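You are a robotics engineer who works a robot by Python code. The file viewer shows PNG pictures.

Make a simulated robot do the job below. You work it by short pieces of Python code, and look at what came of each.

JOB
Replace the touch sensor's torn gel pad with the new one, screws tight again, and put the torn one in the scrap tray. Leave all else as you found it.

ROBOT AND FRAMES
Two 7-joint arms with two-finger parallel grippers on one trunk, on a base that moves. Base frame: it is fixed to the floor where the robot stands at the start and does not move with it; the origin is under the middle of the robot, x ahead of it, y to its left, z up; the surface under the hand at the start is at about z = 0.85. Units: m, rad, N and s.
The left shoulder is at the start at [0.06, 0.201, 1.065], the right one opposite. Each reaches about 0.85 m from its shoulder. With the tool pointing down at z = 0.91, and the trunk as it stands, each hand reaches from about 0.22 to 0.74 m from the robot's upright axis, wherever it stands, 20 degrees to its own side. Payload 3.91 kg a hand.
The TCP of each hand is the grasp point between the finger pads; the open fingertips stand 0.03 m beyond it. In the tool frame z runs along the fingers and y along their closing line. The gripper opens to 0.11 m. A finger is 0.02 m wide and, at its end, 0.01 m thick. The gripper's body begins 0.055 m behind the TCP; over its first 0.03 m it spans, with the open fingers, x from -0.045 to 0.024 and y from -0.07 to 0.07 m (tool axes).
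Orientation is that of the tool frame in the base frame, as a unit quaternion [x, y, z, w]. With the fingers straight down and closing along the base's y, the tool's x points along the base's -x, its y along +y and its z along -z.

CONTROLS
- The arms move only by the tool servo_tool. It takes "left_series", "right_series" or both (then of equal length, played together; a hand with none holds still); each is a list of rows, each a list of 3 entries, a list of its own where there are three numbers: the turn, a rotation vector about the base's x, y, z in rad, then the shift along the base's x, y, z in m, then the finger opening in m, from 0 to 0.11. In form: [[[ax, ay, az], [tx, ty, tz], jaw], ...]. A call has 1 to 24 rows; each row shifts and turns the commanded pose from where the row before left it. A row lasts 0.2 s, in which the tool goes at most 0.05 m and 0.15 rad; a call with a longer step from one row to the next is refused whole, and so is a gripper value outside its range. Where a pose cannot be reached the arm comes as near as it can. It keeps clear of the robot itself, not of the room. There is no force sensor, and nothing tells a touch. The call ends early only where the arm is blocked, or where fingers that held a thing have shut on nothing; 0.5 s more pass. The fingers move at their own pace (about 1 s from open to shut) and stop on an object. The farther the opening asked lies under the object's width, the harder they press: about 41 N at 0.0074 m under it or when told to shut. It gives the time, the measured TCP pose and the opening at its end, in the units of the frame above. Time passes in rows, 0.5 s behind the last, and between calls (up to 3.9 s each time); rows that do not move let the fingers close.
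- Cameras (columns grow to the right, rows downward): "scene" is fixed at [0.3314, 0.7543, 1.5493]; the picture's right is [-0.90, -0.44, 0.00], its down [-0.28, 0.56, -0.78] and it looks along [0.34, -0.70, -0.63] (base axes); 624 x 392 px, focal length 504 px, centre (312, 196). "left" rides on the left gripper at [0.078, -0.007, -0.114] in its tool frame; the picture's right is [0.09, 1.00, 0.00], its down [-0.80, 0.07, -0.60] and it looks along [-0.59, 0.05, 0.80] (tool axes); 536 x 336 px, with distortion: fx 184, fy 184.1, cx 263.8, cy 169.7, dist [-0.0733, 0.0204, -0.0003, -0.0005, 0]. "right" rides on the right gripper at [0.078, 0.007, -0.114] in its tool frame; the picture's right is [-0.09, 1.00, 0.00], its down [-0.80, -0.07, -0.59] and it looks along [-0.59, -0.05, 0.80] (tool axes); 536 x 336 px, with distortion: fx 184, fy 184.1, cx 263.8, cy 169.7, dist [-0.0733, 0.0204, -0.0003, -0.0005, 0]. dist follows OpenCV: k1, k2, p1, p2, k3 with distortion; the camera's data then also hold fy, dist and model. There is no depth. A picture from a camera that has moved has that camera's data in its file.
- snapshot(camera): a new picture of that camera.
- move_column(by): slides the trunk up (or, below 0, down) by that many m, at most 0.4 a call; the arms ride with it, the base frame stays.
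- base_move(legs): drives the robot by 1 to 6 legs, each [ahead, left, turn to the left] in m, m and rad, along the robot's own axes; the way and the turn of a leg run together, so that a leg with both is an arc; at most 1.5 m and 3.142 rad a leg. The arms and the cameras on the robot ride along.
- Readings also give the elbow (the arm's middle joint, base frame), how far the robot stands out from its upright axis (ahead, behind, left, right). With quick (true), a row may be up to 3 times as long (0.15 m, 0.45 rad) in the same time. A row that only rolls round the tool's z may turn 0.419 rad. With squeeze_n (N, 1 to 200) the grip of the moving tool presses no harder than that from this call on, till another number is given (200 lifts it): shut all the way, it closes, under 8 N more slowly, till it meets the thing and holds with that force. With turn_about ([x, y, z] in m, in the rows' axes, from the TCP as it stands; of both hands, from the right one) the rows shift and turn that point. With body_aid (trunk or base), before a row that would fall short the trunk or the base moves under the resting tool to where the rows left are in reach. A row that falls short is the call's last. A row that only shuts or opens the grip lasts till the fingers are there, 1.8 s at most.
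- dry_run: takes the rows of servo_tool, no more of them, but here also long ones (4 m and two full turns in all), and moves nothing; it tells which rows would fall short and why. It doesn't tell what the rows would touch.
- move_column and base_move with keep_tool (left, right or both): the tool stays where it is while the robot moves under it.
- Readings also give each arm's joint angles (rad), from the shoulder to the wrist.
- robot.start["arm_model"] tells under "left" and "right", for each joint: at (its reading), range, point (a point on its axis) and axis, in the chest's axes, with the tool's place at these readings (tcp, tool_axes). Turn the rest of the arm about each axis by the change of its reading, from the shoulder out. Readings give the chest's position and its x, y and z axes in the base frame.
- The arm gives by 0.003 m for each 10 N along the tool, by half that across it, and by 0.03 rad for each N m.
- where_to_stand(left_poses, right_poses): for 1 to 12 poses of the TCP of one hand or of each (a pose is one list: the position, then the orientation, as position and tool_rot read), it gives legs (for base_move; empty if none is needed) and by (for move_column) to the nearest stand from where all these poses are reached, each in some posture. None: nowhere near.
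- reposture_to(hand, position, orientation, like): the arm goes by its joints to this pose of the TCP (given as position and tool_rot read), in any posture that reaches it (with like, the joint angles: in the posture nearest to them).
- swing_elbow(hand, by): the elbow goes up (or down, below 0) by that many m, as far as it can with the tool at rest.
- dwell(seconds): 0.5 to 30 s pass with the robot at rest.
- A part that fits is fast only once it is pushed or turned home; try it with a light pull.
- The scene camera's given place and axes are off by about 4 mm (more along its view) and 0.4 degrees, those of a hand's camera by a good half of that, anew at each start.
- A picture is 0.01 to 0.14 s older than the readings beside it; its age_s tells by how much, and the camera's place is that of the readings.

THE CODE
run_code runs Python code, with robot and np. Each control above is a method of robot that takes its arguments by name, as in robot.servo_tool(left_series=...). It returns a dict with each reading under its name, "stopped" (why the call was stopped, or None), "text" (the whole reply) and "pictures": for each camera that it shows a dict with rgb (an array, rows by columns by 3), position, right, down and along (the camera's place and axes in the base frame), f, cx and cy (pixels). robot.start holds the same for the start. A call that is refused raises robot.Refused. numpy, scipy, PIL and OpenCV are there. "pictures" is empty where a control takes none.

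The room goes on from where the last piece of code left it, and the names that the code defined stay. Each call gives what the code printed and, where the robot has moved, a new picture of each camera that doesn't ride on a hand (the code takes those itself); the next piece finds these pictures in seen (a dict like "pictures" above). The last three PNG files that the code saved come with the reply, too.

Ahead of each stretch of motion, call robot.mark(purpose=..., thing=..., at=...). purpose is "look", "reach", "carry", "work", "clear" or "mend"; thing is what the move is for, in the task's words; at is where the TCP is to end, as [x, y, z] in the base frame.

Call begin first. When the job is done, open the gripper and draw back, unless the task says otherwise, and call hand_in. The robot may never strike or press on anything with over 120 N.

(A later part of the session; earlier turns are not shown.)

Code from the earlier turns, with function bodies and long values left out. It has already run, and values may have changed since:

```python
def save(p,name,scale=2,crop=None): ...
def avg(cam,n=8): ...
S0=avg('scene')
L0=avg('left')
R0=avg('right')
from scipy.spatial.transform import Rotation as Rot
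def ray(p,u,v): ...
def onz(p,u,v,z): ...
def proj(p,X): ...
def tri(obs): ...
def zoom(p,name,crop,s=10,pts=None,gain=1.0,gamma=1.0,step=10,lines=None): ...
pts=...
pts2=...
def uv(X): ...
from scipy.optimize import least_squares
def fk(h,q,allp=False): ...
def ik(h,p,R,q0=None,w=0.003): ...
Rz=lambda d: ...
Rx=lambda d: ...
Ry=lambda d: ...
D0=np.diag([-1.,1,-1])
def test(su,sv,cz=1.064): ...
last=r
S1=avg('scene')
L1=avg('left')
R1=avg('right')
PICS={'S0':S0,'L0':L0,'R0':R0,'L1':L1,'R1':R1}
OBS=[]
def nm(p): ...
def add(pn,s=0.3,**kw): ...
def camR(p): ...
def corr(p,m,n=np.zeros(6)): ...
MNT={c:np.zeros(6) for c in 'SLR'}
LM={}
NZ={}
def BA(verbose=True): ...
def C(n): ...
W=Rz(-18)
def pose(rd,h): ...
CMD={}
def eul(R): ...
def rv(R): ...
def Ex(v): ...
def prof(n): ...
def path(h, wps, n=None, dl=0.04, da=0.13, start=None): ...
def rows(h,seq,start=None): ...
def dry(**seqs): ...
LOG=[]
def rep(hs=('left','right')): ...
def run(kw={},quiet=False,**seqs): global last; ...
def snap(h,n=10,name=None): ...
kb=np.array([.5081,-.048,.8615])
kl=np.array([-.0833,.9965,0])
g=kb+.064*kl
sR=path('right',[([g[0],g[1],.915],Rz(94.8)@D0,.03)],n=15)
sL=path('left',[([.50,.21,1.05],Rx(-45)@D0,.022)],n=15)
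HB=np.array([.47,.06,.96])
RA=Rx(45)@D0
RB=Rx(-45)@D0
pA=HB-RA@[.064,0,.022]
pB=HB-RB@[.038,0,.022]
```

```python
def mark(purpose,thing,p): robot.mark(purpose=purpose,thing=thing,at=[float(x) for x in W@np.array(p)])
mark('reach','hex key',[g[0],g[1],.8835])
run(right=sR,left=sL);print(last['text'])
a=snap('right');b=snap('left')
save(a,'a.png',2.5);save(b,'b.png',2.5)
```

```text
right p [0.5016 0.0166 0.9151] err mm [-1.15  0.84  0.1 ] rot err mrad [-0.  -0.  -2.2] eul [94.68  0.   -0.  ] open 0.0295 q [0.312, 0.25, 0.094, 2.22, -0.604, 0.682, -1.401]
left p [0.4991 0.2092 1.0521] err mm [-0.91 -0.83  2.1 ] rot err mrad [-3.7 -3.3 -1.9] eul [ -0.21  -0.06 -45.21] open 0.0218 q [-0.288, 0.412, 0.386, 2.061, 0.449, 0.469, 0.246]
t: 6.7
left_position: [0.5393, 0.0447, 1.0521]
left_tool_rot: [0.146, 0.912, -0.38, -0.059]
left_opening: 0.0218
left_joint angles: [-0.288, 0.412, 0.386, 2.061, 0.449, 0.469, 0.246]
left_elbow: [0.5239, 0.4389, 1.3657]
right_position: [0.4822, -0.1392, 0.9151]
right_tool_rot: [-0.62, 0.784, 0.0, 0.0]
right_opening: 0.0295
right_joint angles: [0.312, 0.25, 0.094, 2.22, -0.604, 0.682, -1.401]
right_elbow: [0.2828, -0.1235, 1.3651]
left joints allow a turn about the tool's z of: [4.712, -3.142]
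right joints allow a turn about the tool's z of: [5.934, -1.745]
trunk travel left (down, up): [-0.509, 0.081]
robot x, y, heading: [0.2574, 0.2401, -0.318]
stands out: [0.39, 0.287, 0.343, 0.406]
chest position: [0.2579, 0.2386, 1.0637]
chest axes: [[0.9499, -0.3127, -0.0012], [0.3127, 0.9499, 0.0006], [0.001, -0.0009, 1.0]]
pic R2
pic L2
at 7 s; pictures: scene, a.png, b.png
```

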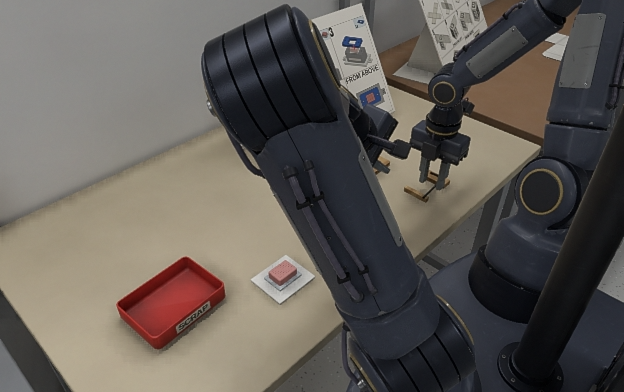

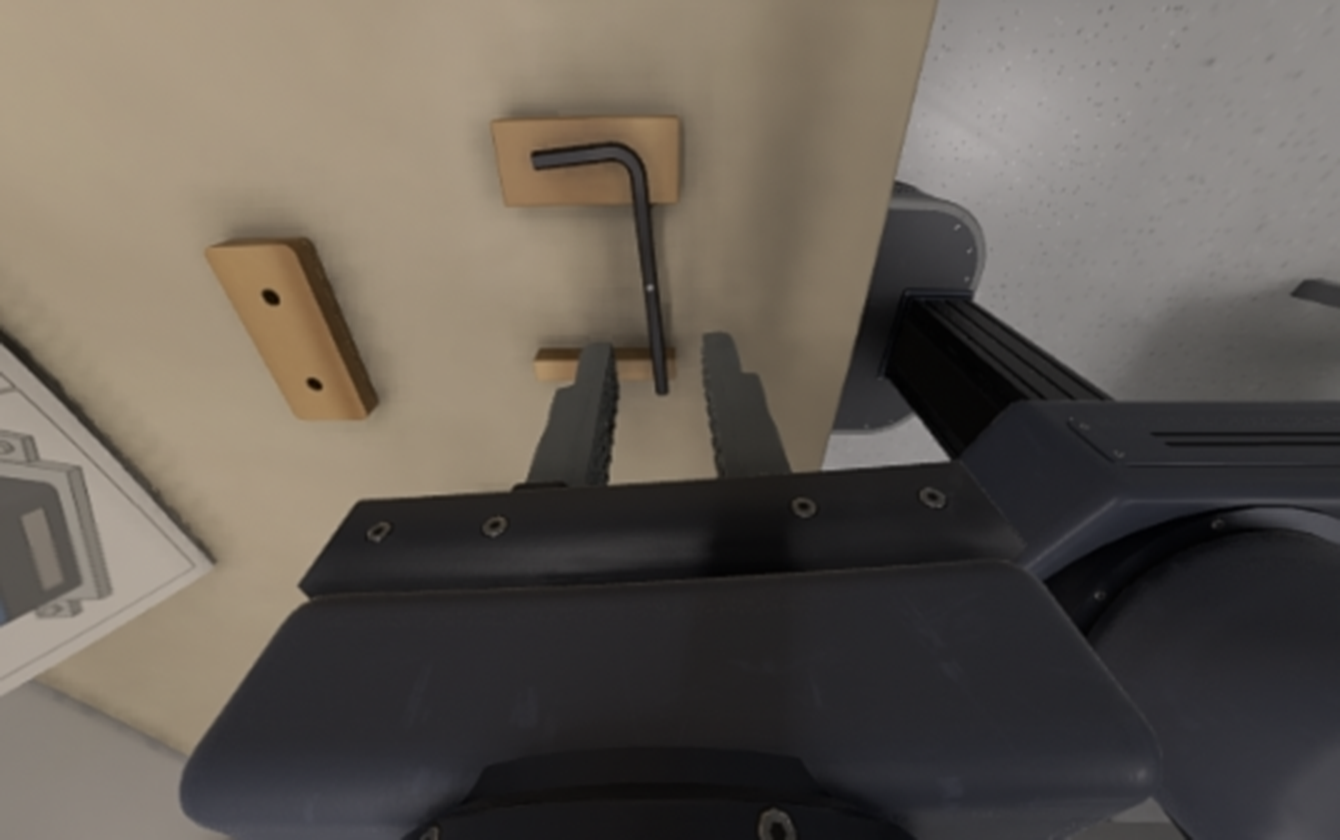

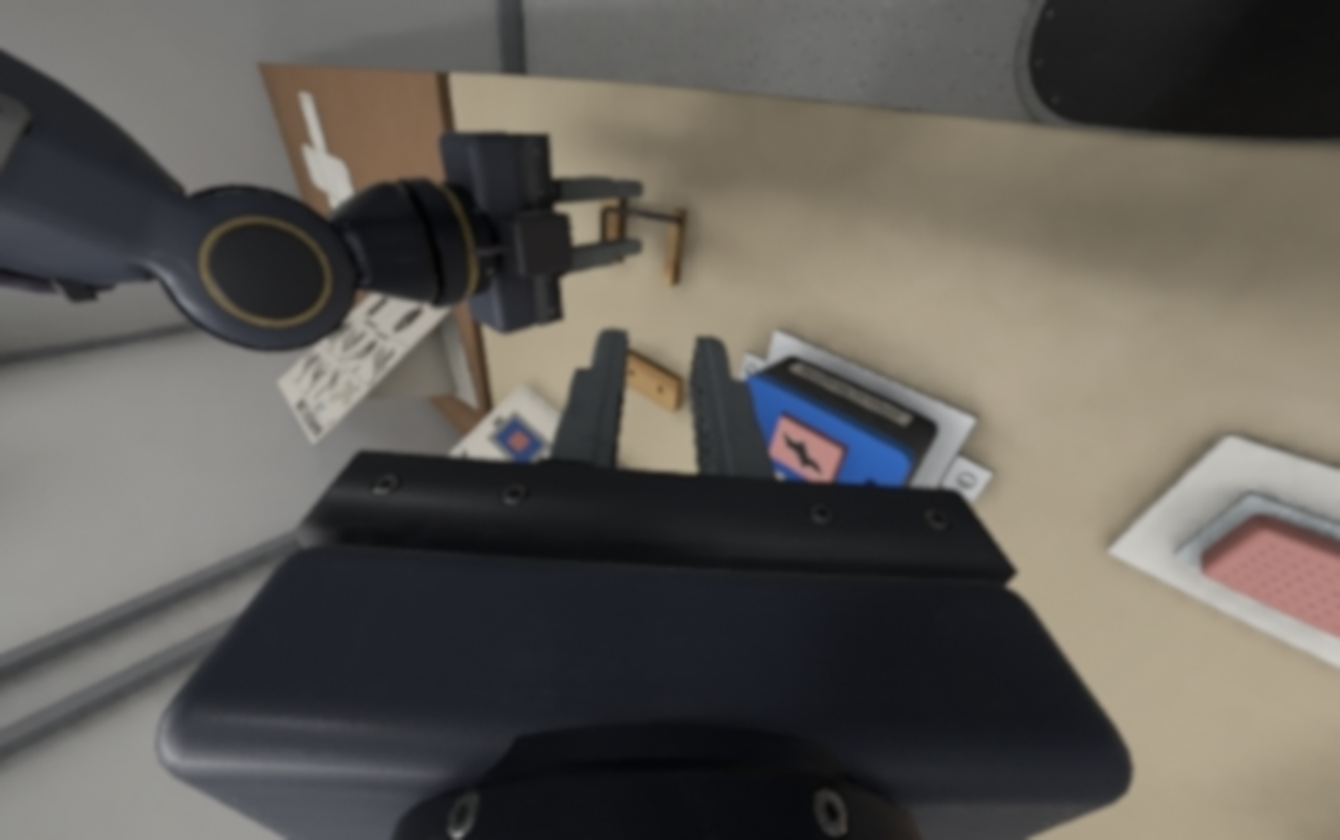

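```python
def lmpts(n): return proj(C(n),np.array(list(LM.values())))
zoom(PICS['R2'],'a.png',(190,40,320,200),9,gamma=.7,pts=lmpts('R2'))
zoom(PICS['L2'],'b.png',(225,60,410,215),8,gamma=.7,pts=lmpts('L2'))
zoom(PICS['R2'],'c.png',(75,90,160,175),12,gamma=.7,pts=lmpts('R2'))
```

```text
at 7 s; pictures: a.png, b.png, c.png
```

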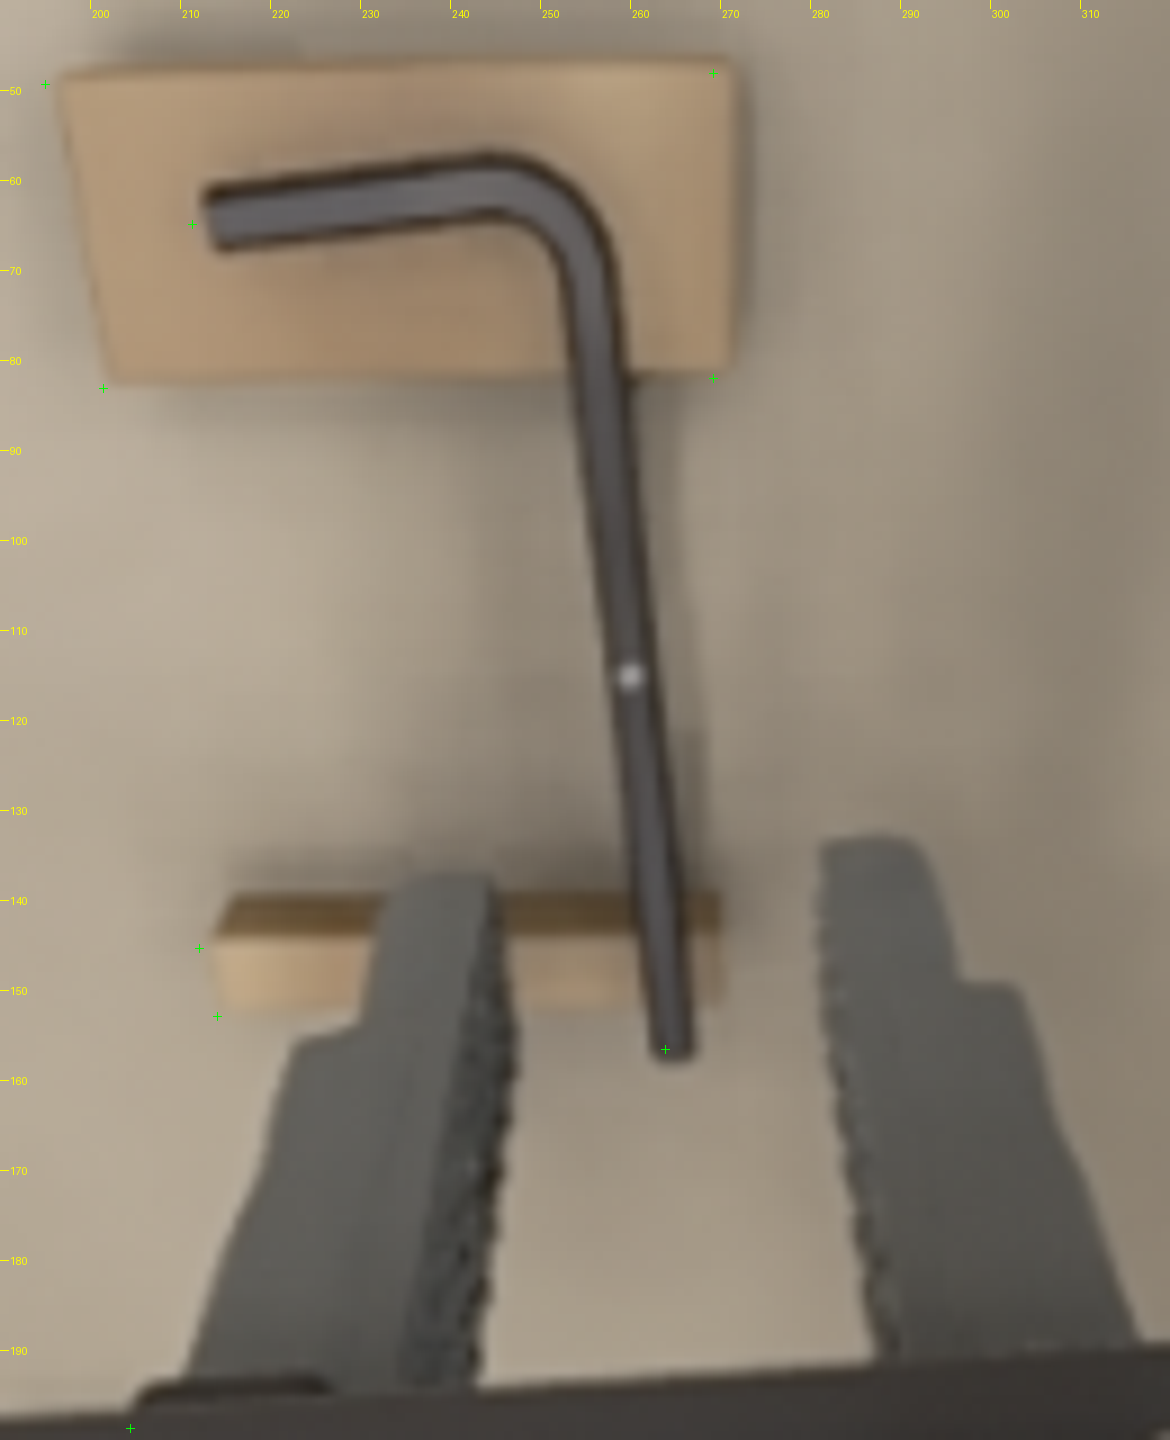

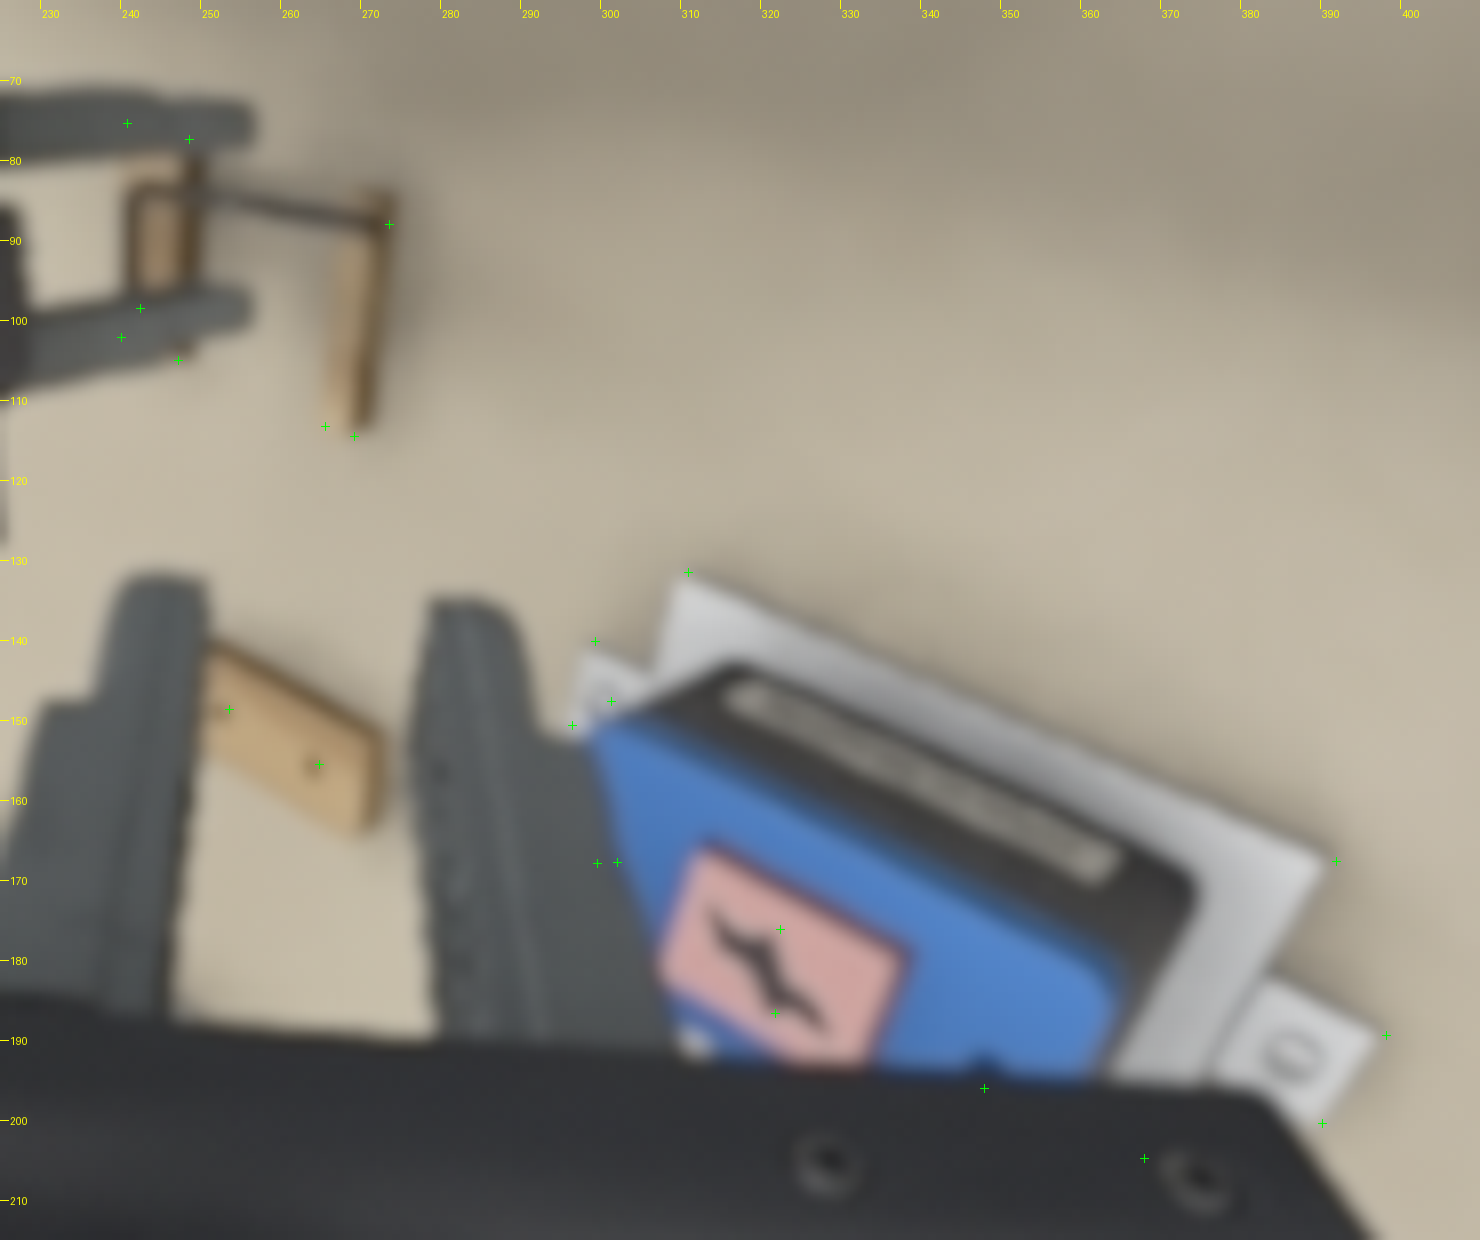

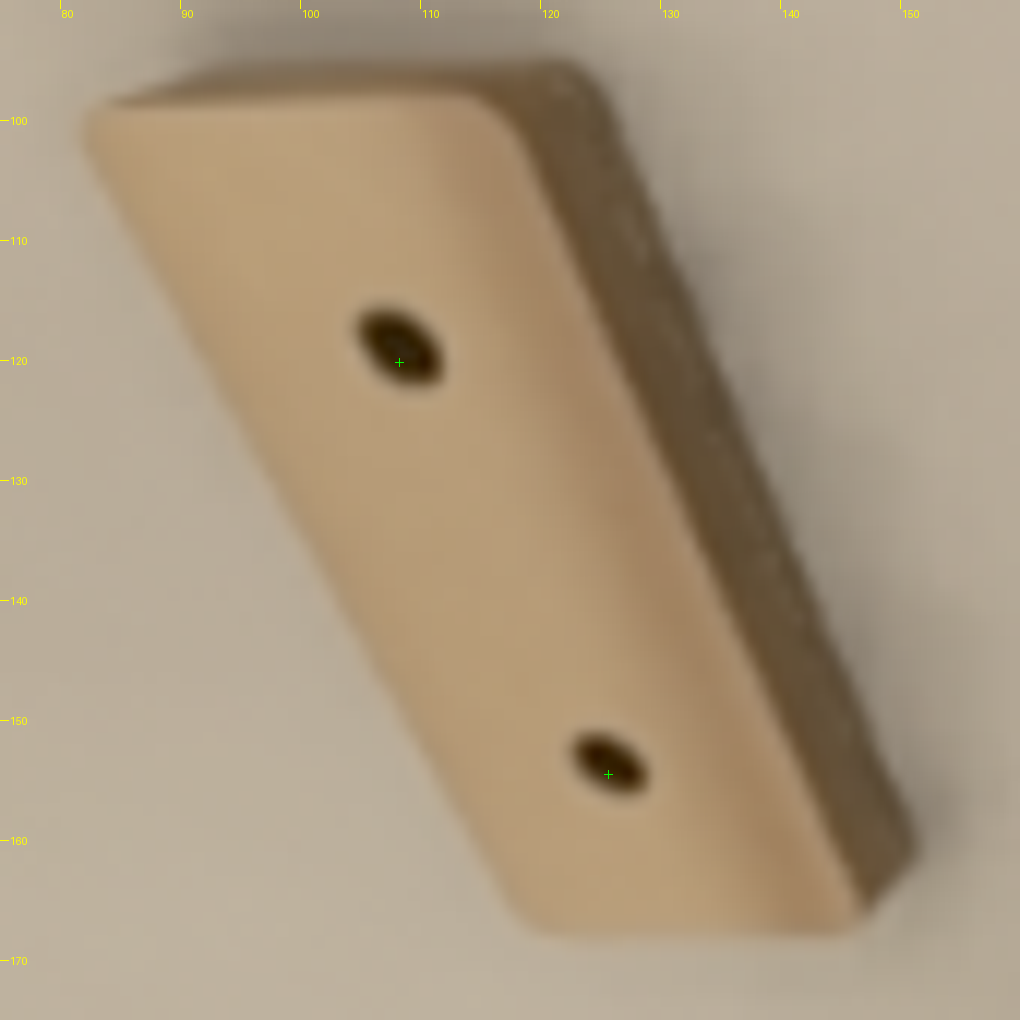

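```python
add('R2',hole1=(108.3,118.9),hole2=(125.8,153.5),restA_c1=(195.8,48.1),restA_c2=(202,83.2),restA_c3=(271.8,80.9),restA_c4=(271.5,46),restB_a=(213,144),restB_d=(214.8,152.3),key_short_end=(212.8,64.3),key_long_end=(264.7,157.3),key_dot=(260,115))
add('R1',key_dot=(192.1,54.6));add('R0',key_dot=(281.5,123.2))
add('L2',.4,hole2=(264.2,155.8),pl_b=(309,131.3),pl_c=(390.8,167.3),tabL_c=(397.5,189),tabR_b=(298,140.8),key_long_end=(273,88.4))
BA()
zoom(R1,'a.png',(120,120,270,230),10,gamma=.5)
zoom(R1,'b.png',(280,115,430,225),10,gamma=.5)
```

```text
rms 0.49904041468666793
S [ 0.0596  1.0579 -1.9246  1.8534  2.4333 -2.4329]
L [-1.2333  1.8003 -1.7678  1.5113 -3.8137 -1.1665]
R [-0.6009 -1.6934 -0.073   0.9478 -0.0084 -0.2071]
L0 [-0.02 -0.2   0.18 -0.83  0.03 -0.72]
L1 [ 0.05 -0.13  0.05 -0.68 -0.06  0.48]
L2 [ 0.01  0.11 -0.16  0.82  0.18 -0.31]
R0 [ 0.18 -0.12  0.15 -0.85 -0.77  0.46]
R1 [-0.32  0.28 -0.03  2.03  0.64 -1.  ]
R2 [ 0.09  0.03 -0.19 -0.03 -0.24  0.45]
S0 [-0.02  0.05  0.01 -0.27  0.18 -0.03]
boltR [ 0.6036 -0.0649  0.8548] [0.5941 0.1248 0.8548]
card_a [0.6767 0.1614 0.8548] [0.5937 0.3626 0.8548]
card_b [0.6013 0.1855 0.854 ] [0.5145 0.3622 0.854 ]
card_c [0.6293 0.2711 0.8536] [0.5147 0.4523 0.8536]
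card_d [0.7044 0.2467 0.8549] [0.5937 0.4523 0.8549]
hole1 [ 0.6215 -0.2052  0.8611] [ 0.6545 -0.0031  0.8611]
hole2 [ 0.634  -0.1672  0.8609] [0.6546 0.0369 0.8609]
key_dot [ 0.4782 -0.161   0.8659] [ 0.5045 -0.0054  0.8659]
key_long_end [ 0.489  -0.1141  0.8623] [0.5003 0.0426 0.8623]
key_short_end [ 0.5007 -0.2125  0.8638] [ 0.5419 -0.0474  0.8638]
pad_a [0.6614 0.1909 0.8747] [0.57   0.386  0.8747]
pad_b [0.6311 0.2004 0.8746] [0.5383 0.3856 0.8746]
pad_c [0.6447 0.2415 0.8742] [0.5385 0.4289 0.8742]
pad_d [0.6745 0.2317 0.8748] [0.5699 0.4288 0.8748]
pl_a [ 0.6462 -0.065   0.8561] [0.6346 0.1379 0.8561]
pl_b [ 0.5695 -0.0411  0.8565] [0.5543 0.1369 0.8565]
pl_c [0.6131 0.0922 0.8548] [0.5546 0.2771 0.8548]
pl_d [0.689  0.0656 0.8525] [0.635  0.2753 0.8525]
restA_c1 [ 0.5087 -0.2273  0.8615] [ 0.5541 -0.059   0.8615]
restA_c2 [ 0.5166 -0.2024  0.8618] [ 0.5539 -0.0329  0.8618]
restA_c3 [ 0.4597 -0.1845  0.8599] [ 0.4942 -0.0334  0.8599]
restA_c4 [ 0.4522 -0.2092  0.86  ] [ 0.4948 -0.0593  0.86  ]
restB_a [ 0.5354 -0.1459  0.8611] [0.5543 0.0267 0.8611]
restB_d [ 0.5384 -0.1361  0.8607] [0.5541 0.0369 0.8607]
screwL [0.6421 0.0544 0.9134] [0.5939 0.2501 0.9134]
screwR [ 0.6159 -0.0279  0.9133] [0.5944 0.1638 0.9133]
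tabL_c [0.6465 0.1044 0.8525] [0.5826 0.2991 0.8525]
tabL_d [0.6687 0.0967 0.8526] [0.6061 0.2986 0.8526]
tabR_a [ 0.6117 -0.0778  0.8542] [0.6058 0.115  0.8542]
tabR_b [ 0.5897 -0.0706  0.8527] [0.5826 0.1151 0.8527]
tear [0.6385 0.0135 0.9147] [0.603  0.2101 0.9147]
tear2 [0.62   0.0147 0.9145] [0.5851 0.2056 0.9145]
at 7 s; pictures: a.png, b.png
```

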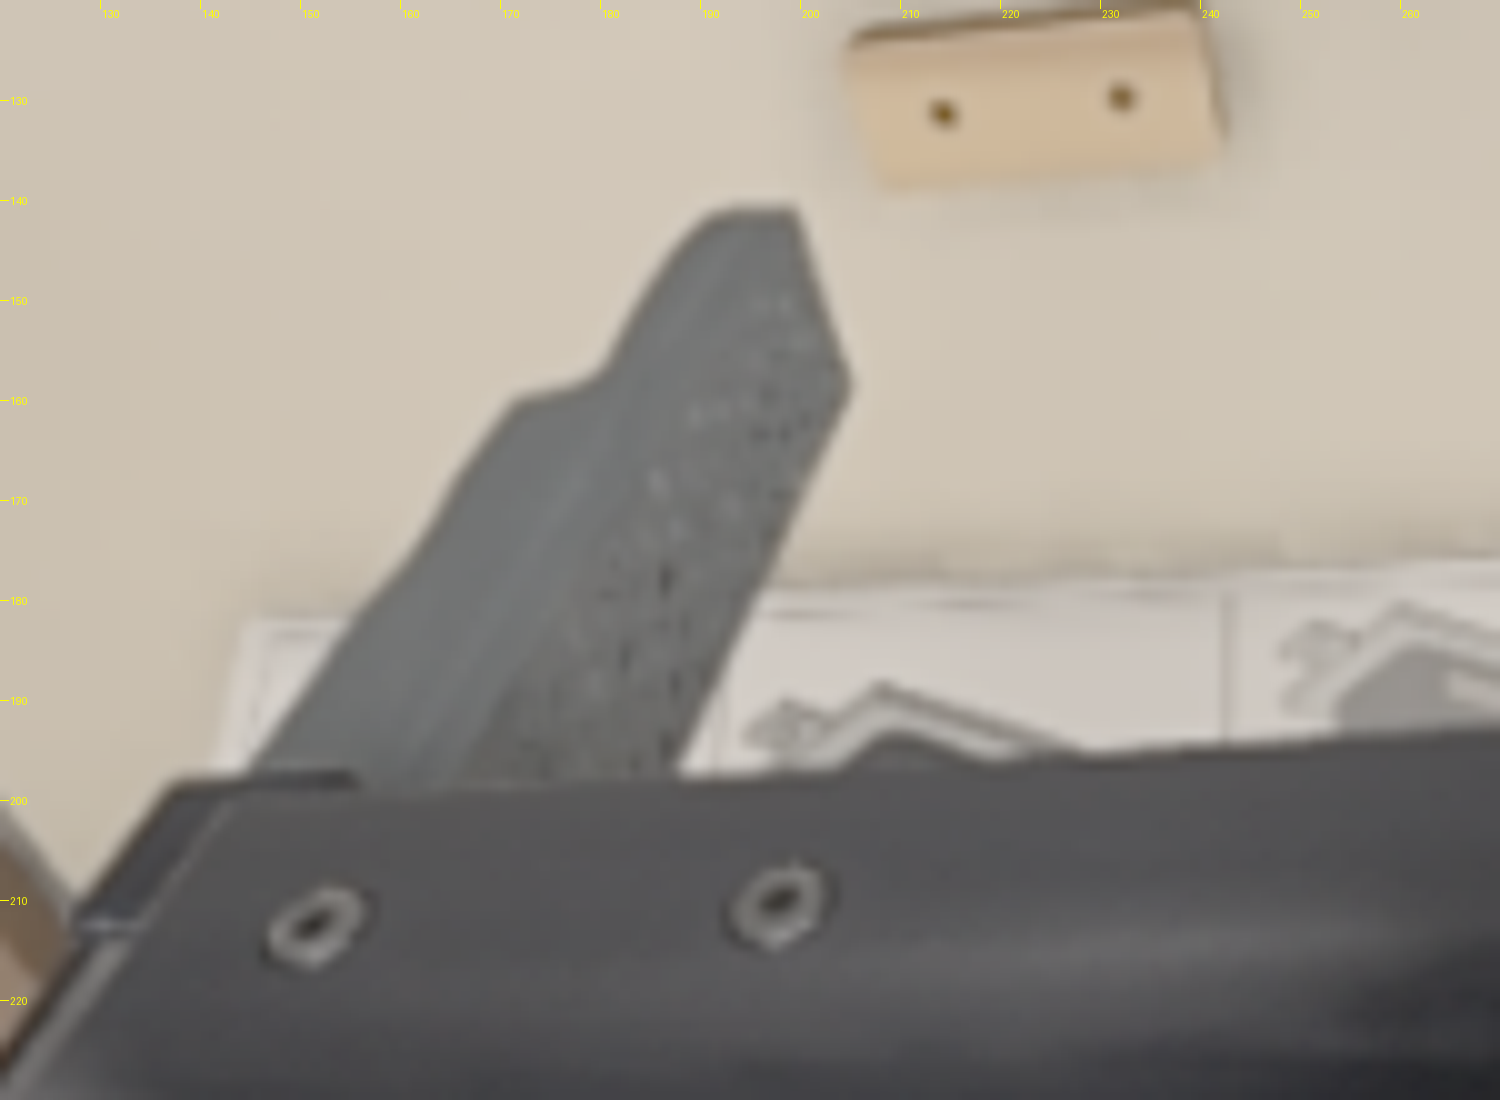

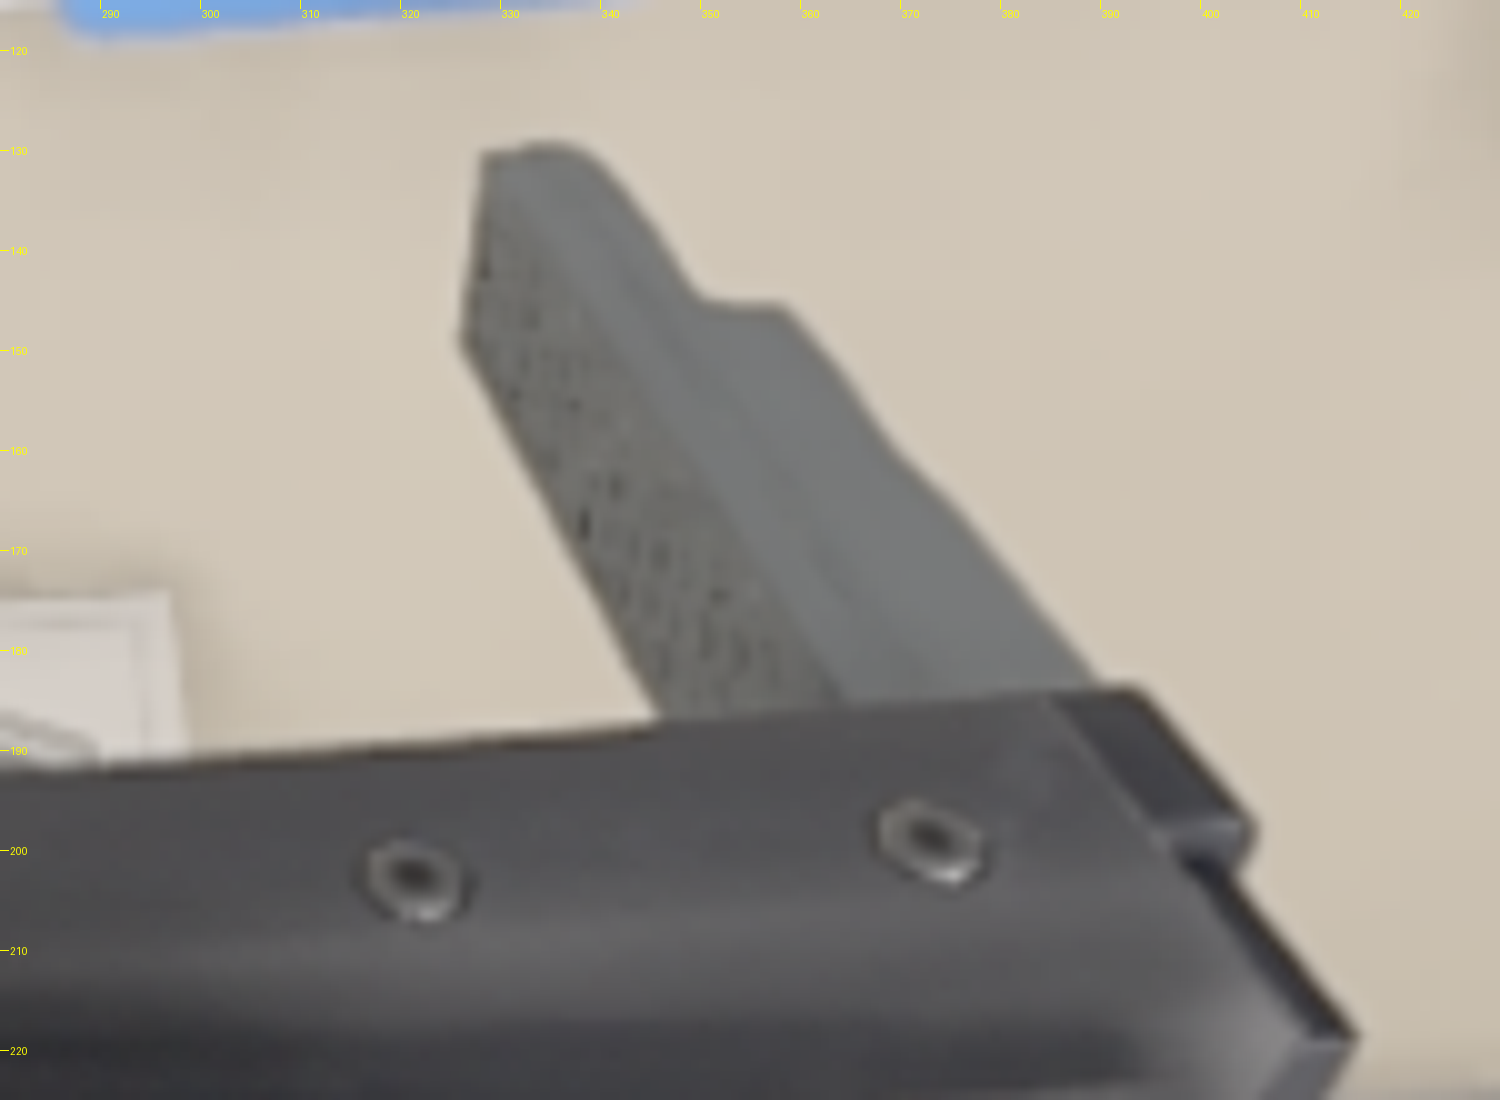

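```python
zoom(L1,'a.png',(105,115,255,225),10,gamma=.5)
zoom(L1,'b.png',(280,125,430,235),10,gamma=.5)
```

```text
at 7 s; pictures: a.png, b.png
```

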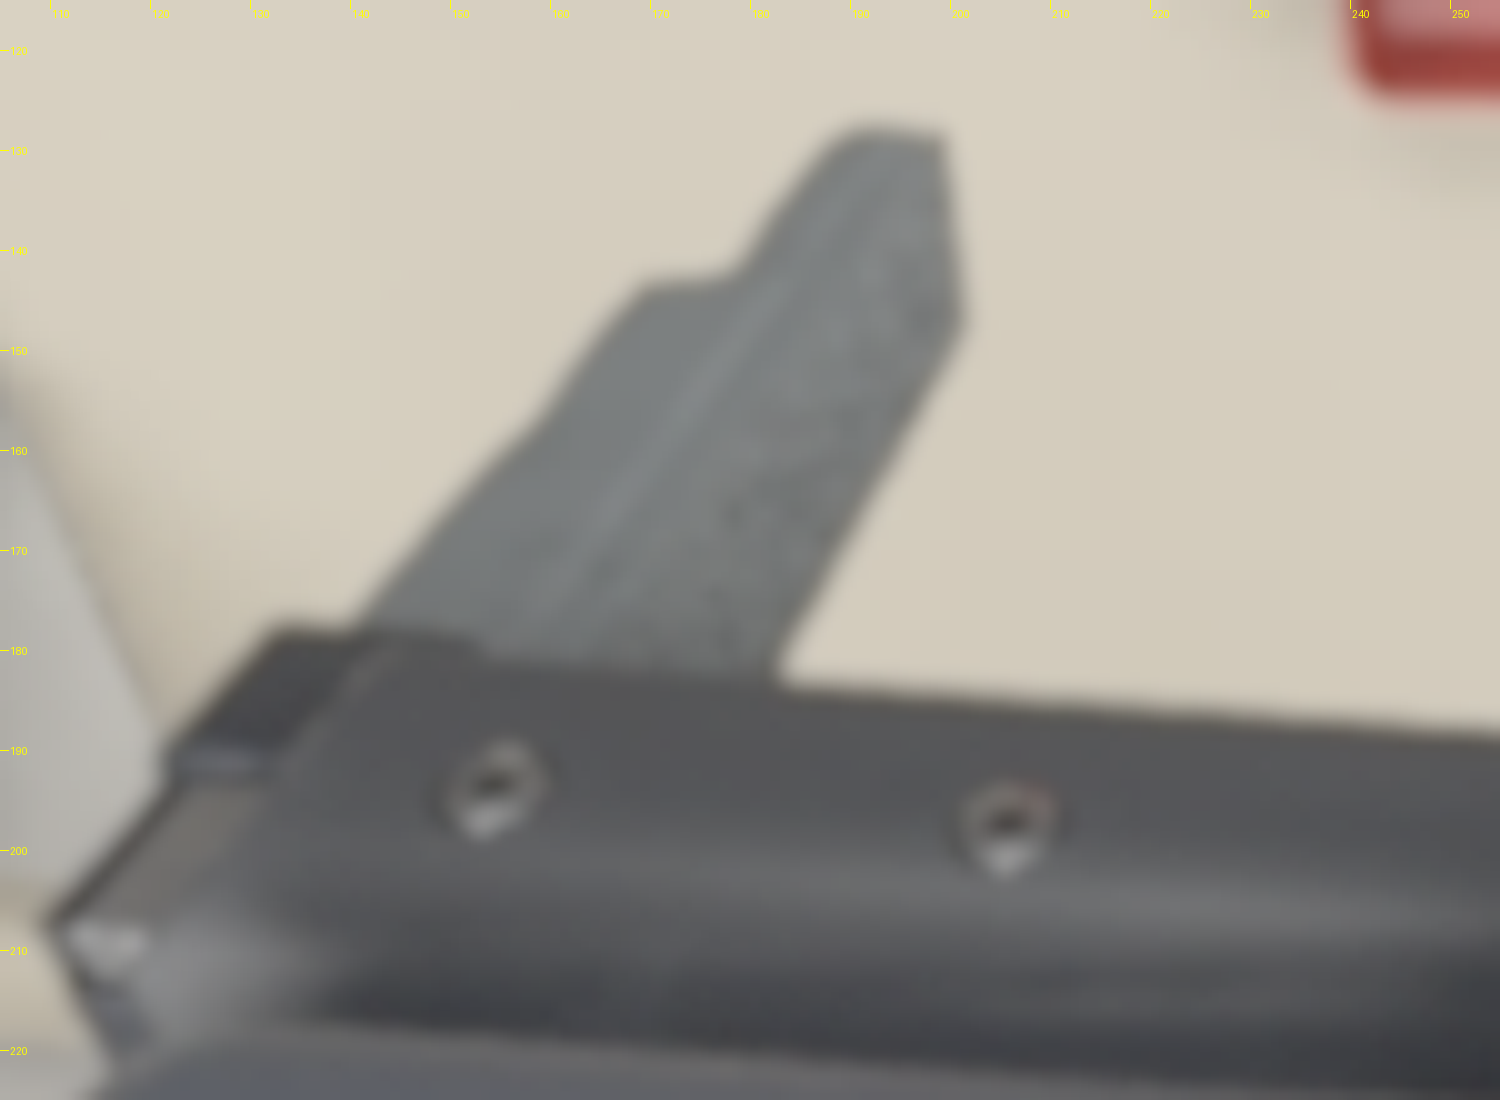

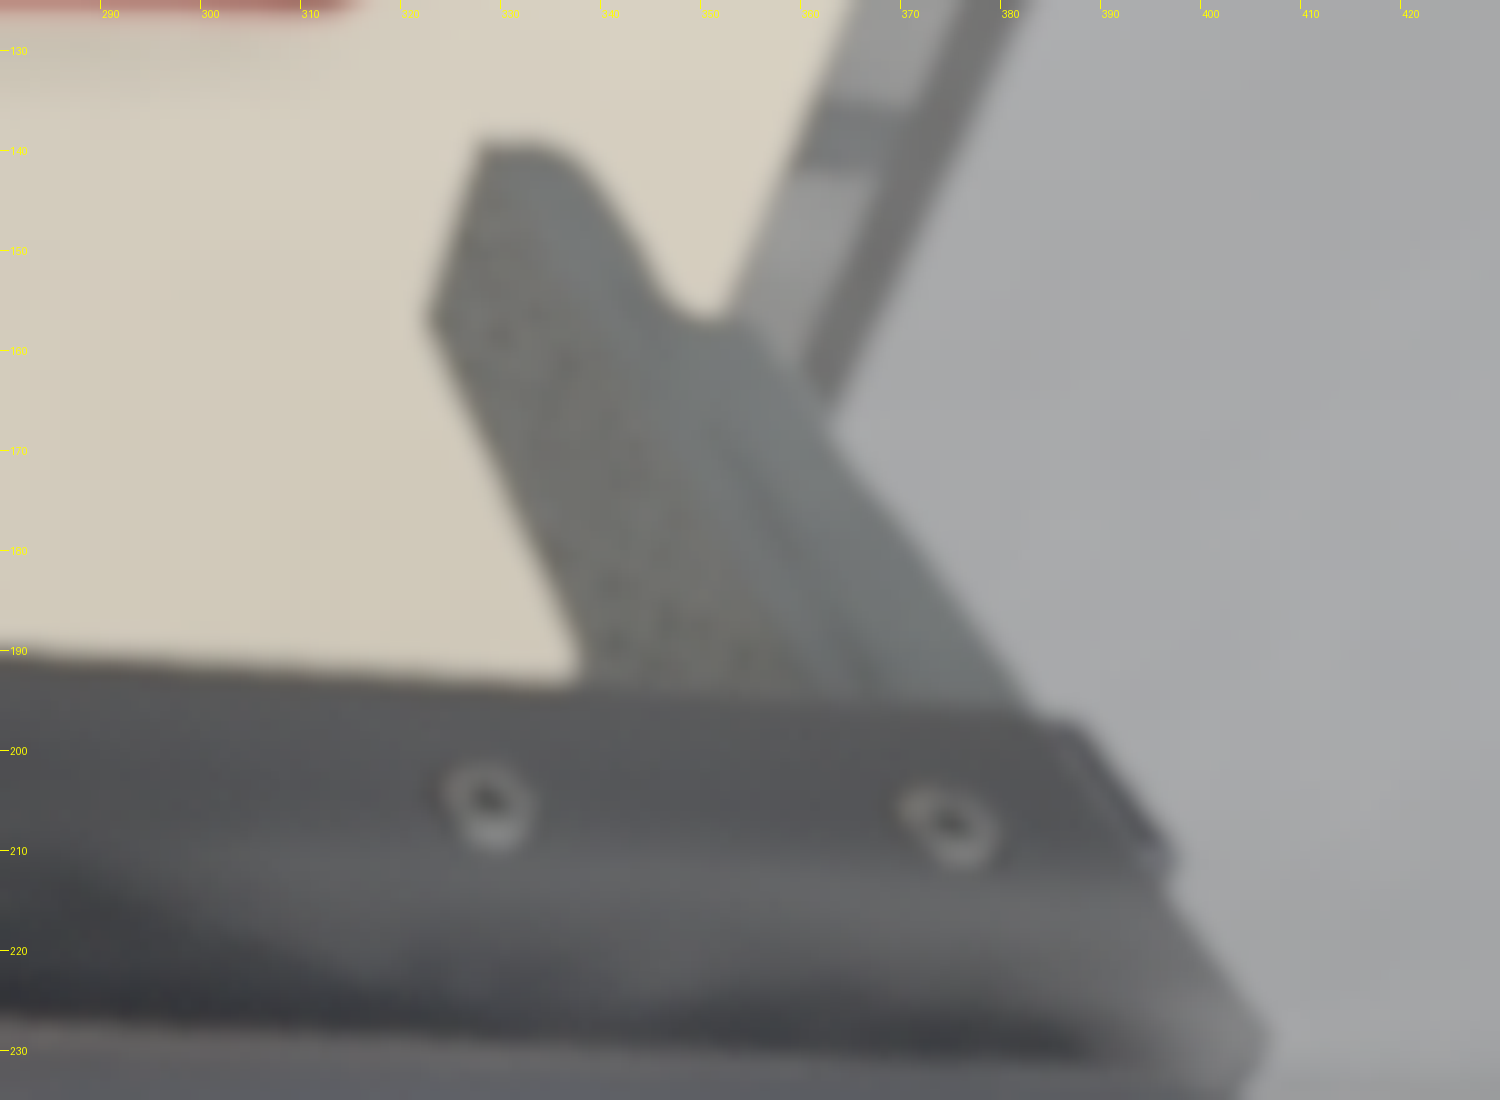

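```python
GF={'R':dict(rail=[(151.4,212.4),(197.9,210.1),(321.3,202.5),(372.9,198.7)],tips=[(1,-.055,199.6,140.5),(-1,-.055,205.4,158.3),(1,.055,328.2,130),(-1,.055,325.9,149.3),(1,-.01475,244.8,137.2),(1,.01475,281,133.6)]),
    'L':dict(rail=[(154.3,193.3),(205.8,197.1),(328.6,204.9),(375,207.1)],tips=[(1,-.055,199.6,128.2),(-1,-.055,201.8,147.5),(1,.055,327.8,138.7),(-1,.055,322.4,156.6),(1,-.0109,251,132.3),(1,.0109,278.4,134.3)])}
TM={c:np.r_[PICS[c+'1']['tR'].T@(PICS[c+'1']['position']-PICS[c+'1']['tp']),rv(PICS[c+'1']['tR'].T@camR(PICS[c+'1']))] for c in 'LR'}
GP=np.array([.0095,0.,.03,.02,-.058,.027,.05,0,0])
def toolcam(c,t=None):
    t=TM[c] if t is None else t
    R=Ex(t[3:]);q={k:v for k,v in PICS[c+'1'].items() if k!='rgb'};q.update(position=t[:3],right=R[:,0],down=R[:,1],along=R[:,2]);return q
SAMEZ=[['restA_c1','restA_c2','restA_c3','restA_c4','restB_a','restB_d'],['card_a','card_b','card_c','card_d'],['pad_a','pad_b','pad_c','pad_d'],['pl_a','pl_b','pl_c','pl_d'],['tabL_c','tabL_d','tabR_a','tabR_b'],['hole1','hole2'],['screwL','screwR'],['tear','tear2']]
def BA(verbose=True,show=None):
    global GP
    from scipy.sparse import lil_matrix
    names=sorted({o[0] for o in OBS});pn=sorted({o[1] for o in OBS})
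    for k in names:
        if k not in LM: LM[k]=tri([(C(o[1]),o[2],o[3]) for o in OBS if o[0]==k])[0]
    x0=np.r_[np.concatenate([MNT[c] for c in 'SLR']),TM['L'],TM['R'],GP,np.concatenate([NZ.get(p,np.zeros(6)) for p in pn]),np.concatenate([LM[k] for k in names])]
    n0=39;n1=n0+6*len(pn)
    G={p:([names.index(o[0]) for o in OBS if o[1]==p],np.array([o[2:] for o in OBS if o[1]==p])) for p in pn}
    SZ=[[names.index(k) for k in g if k in names] for g in SAMEZ]
    def f(x,det=False):
        M=x[:18].reshape(3,6);T=dict(L=x[18:24],R=x[24:30]);gp=x[30:39];N=x[n0:n1].reshape(-1,6);X=x[n1:].reshape(-1,3);r=[]
        for i,p in enumerate(pn):
            idx,a=G[p];c=corr(PICS[p],M['SLR'.index(p[0])],N[i])
            r.append(((proj(c,X[idx])-a[:,:2])/a[:,2:]).ravel())
            if p[0]!='S':
                t=T[p[0]];Rt=camR(c)@Ex(t[3:]).T;pt=c['position']-Rt@t[:3]
                e=np.r_[pt-PICS[p]['tp'],rv(Rt@PICS[p]['tR'].T)]
                if det: print(p,'px rms %.2f'%np.sqrt(np.mean((r[-1]*np.repeat(a[:,2],2))**2)),'camnoise',np.round(N[i]*1e3,2),'tool-reading',np.round(e*1e3,2))
                r.append(e/np.array([.0005]*3+[.002]*3))
        for c in 'LR':
            tc=toolcam(c,T[c]);A=np.array(GF[c]['tips'])
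            Xt=np.stack([A[:,0]*gp[0],A[:,1]+np.sign(A[:,1])*gp[1],np.full(len(A),gp[2])],1)
            Xr=np.array([[gp[3],y,gp[4]] for y in(-gp[6],-gp[5],gp[5],gp[6])])
            r.append((proj(tc,Xt)-A[:,2:]).ravel()/.3);r.append((proj(tc,Xr)-GF[c]['rail']).ravel()/.2)
            if det: print(c,np.round(r[-2]*.3,2),np.round(r[-1]*.2,2))
        r.append([(gp[2]-.03)/.0005,gp[7]/.001,gp[8]/.001])
        for g_ in SZ: r.append((X[g_,2]-X[g_,2].mean())/.0002)
        r.append((M/np.array([[.003]*3+[.005]*3,[.002]*3+[.003]*3,[.002]*3+[.003]*3])).ravel())
        r.append((N/np.array([.0005]*3+[.0015]*3)).ravel())
        return np.concatenate(r)
    s=least_squares(f,x0,x_scale=1e-3,loss='soft_l1',f_scale=1.5,max_nfev=15);x=s.x
    for i,c in enumerate('SLR'): MNT[c]=x[6*i:6*i+6]
    TM['L']=x[18:24];TM['R']=x[24:30];GP=x[30:39]
    for i,p in enumerate(pn): NZ[p]=x[n0+6*i:n0+6+6*i]
    for i,k in enumerate(names): LM[k]=x[n1:].reshape(-1,3)[i]
    if verbose:
        f(x,True);print('rms',np.sqrt(np.mean(s.fun**2)),'GP',GP*1e3)
        for c in MNT: print(c,MNT[c]*1000,TM.get(c))
        for k in (show or names): print(k,uv(LM[k]))
BA()
for k in ('L2','R2'):
    p=PICS[k];print(k,p['tR'].T@(p['position']-p['tp']),Rot.from_matrix(p['tR'].T@camR(p)).as_rotvec())
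```

```text
L0 px rms 0.33 camnoise [-0.12 -0.15  0.46 -0.53  0.05 -0.56] tool-reading [ 0.13 -0.36 -0.25 -2.32  0.18 -0.19]
L1 px rms 0.19 camnoise [ 0.19 -0.13  0.23 -0.34  0.14  0.46] tool-reading [-0.23 -0.09 -0.11 -2.42 -0.84 -0.62]
L2 px rms 0.32 camnoise [-0.16 -0.21 -0.45  0.91 -0.2  -0.06] tool-reading [ 0.38  0.98  0.2   1.07  0.71 -0.7 ]
R0 px rms 0.22 camnoise [ 0.06  0.19  0.28 -1.   -0.74  0.58] tool-reading [ 0.31 -1.06 -0.01  0.68 -1.19 -2.11]
R1 px rms 0.21 camnoise [-0.48  0.64  0.14  1.67  0.66 -1.14] tool-reading [-0.35 -0.61 -0.45 -0.24  3.28  2.04]
R2 px rms 0.11 camnoise [ 0.64  0.32 -0.56  0.03 -1.07  0.14] tool-reading [-0.54 -1.03  0.34 -0.68  1.27 -0.11]
L [ 0.08 -0.09  0.17 -0.27  0.09 -0.11 -0.19 -0.16  0.15 -0.28  0.2  -0.03] [-0.    0.09 -0.02  0.06  0.01 -0.09 -0.1   0.1 ]
R [-0.1   0.33 -0.14  0.28 -0.08  0.41 -0.07  0.15 -0.29 -0.28 -0.04  0.36] [ 0.07 -0.26 -0.01 -0.16 -0.01  0.08  0.2   0.11]
rms 0.6458920032461445 GP [  9.376    0.9946  30.1939  22.0224 -62.1127  25.9384  47.3375   0.       0.    ]
S [ 0.142   0.9712 -1.7277  1.76    2.3128 -2.4331] None
L [-1.5734  1.739  -2.1139  1.1837 -2.6915 -0.5938] [ 0.0777 -0.0067 -0.1159 -0.5123 -0.4717  1.4283]
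R [ 0.3301 -1.8325  0.071   0.4517 -1.5633 -0.7387] [ 0.0791  0.0075 -0.1142 -0.4804 -0.5279  1.5978]
boltR [0.594  0.1251 0.8549]
card_a [0.5937 0.3627 0.8543]
card_b [0.5146 0.3622 0.8543]
card_c [0.5148 0.4519 0.8542]
card_d [0.5937 0.4524 0.8543]
hole1 [ 0.6543 -0.0027  0.861 ]
hole2 [0.6545 0.0373 0.861 ]
key_dot [ 0.5044 -0.005   0.8658]
key_long_end [0.5003 0.0428 0.8624]
key_short_end [ 0.5417 -0.0469  0.8639]
pad_a [0.57   0.3861 0.8745]
pad_b [0.5383 0.3857 0.8745]
pad_c [0.5385 0.4289 0.8745]
pad_d [0.57   0.4289 0.8745]
pl_a [0.6351 0.1384 0.8548]
pl_b [0.5545 0.1368 0.8556]
pl_c [0.5545 0.2773 0.8548]
pl_d [0.6343 0.2768 0.8539]
restA_c1 [ 0.554  -0.0585  0.8609]
restA_c2 [ 0.5539 -0.0324  0.8609]
restA_c3 [ 0.4942 -0.033   0.8607]
restA_c4 [ 0.4947 -0.0587  0.8607]
restB_a [0.5543 0.0271 0.8608]
restB_d [0.554  0.0372 0.8608]
screwL [0.5938 0.2504 0.9136]
screwR [0.5942 0.1642 0.9136]
tabL_c [0.5826 0.2993 0.8527]
tabL_d [0.606  0.2988 0.8527]
tabR_a [0.6062 0.1155 0.8527]
tabR_b [0.5825 0.1154 0.8527]
tear [0.603  0.2105 0.9148]
tear2 [0.585  0.206  0.9147]
L2 [ 0.0777 -0.0048 -0.1146] [-0.5144 -0.4695  1.4278]
R2 [ 0.0792  0.0078 -0.1163] [-0.4828 -0.5245  1.5991]
at 7 s; pictures: none, as the robot has not moved
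```

```python
tc=toolcam('R')
for n,q in dict(l1=(256.1,80),l2=(258.2,100),l3=(261.8,130),end=(264.7,157.3),s1=(212.8,64.3),s2=(240,60.9)).items(): print(n,onz(tc,*q,.052))
print('restB',onz(tc,255,143.8,.0545),onz(tc,213,144,.0545),onz(tc,270,143.8,.0545),'restA',onz(tc,262,81,.0545))
def campose(n,corrected=False):
    p=C(n) if corrected else corr(PICS[n],MNT[n[0]]);t=TM[n[0]];Rt=camR(p)@Ex(t[3:]).T;return W.T@(p['position']-Rt@t[:3]),W.T@Rt
for n in ('R1','R2','L1','L2'): print(n,campose(n)[0],eul(campose(n)[1]),campose(n,1)[0],eul(campose(n,1)[1]),W.T@PICS[n]['tp'],eul(W.T@PICS[n]['tR']))
print(CMD)
```

```text
l1 [ 0.0501 -0.0018  0.052 ]
l2 [ 0.0335 -0.0018  0.052 ]
l3 [ 0.0047 -0.0014  0.052 ]
end [-0.0269 -0.0013  0.052 ]
s1 [ 0.0654 -0.0352  0.052 ]
s2 [ 0.0656 -0.013   0.052 ]
restB [-0.0111 -0.01    0.0545] [-0.0073 -0.0536  0.0545] [-0.0125  0.0054  0.0545] restA [0.0485 0.003  0.0545]
R1 [0.574  0.1143 1.1223] [-0.121   0.1264 -0.0378] [0.5732 0.1149 1.1223] [-0.1862  0.192   0.0417] [0.5734 0.1155 1.1228] [-0.3028  0.0176  0.1133]
R2 [0.5008 0.0149 0.916 ] [94.6606  0.1155 -0.0802] [0.5014 0.0155 0.9154] [94.6685  0.0575 -0.0594] [0.5016 0.0166 0.9151] [94.675  0.    -0.   ]
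L1 [0.6355 0.5536 1.1017] [-0.2521  0.1536 -0.018 ] [0.6357 0.5536 1.1019] [-0.2255  0.1556 -0.039 ] [0.6359 0.5537 1.102 ] [-0.1898  0.2443  0.0778]
L2 [0.4993 0.2104 1.0528] [ -0.2027   0.0066 -45.2172] [0.4991 0.2102 1.0523] [ -0.2013   0.0126 -45.1639] [0.4991 0.2092 1.0521] [ -0.2138  -0.0563 -45.2095]
{'left': [array([0.5 , 0.21, 1.05]), array([[-1.    , -0.    ,  0.    ],
       [ 0.    ,  0.7071, -0.7071],
       [-0.    , -0.7071, -0.7071]]), 0.022], 'right': [array([0.5028, 0.0158, 0.915 ]), array([[ 0.0837, -0.9965, -0.    ],
       [-0.9965, -0.0837,  0.    ],
       [-0.    , -0.    , -1.    ]]), 0.03]}
at 7 s; pictures: none, as the robot has not moved
```

```python
p,R,_=CMD['right']
KEYPICK=[p+R@[.002,-.0014,.030],R]
mark('reach','hex key',KEYPICK[0])
s=path('right',[(KEYPICK[0],None,.022)],n=4)
run(right=s+[s[-1],[s[-1][0],s[-1][1],0.0]],kw=dict(squeeze_n=20))
a=snap('right');b=snap('left')
zoom(a,'a.png',(180,20,330,200),7,gamma=.7)
zoom(b,'b.png',(200,50,300,130),10,gamma=.7)
```

```text
right p [0.5026 0.0141 0.8867] err mm [-1.69  0.21  1.7 ] rot err mrad [-0.5 -4.4 -0.6] eul [94.76 -0.25 -0.03] open 0.0047 q [0.314, 0.34, 0.052, 2.229, -0.682, 0.583, -1.346]
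pic R3
pic L3
at 9 s; pictures: scene, a.png, b.png
```

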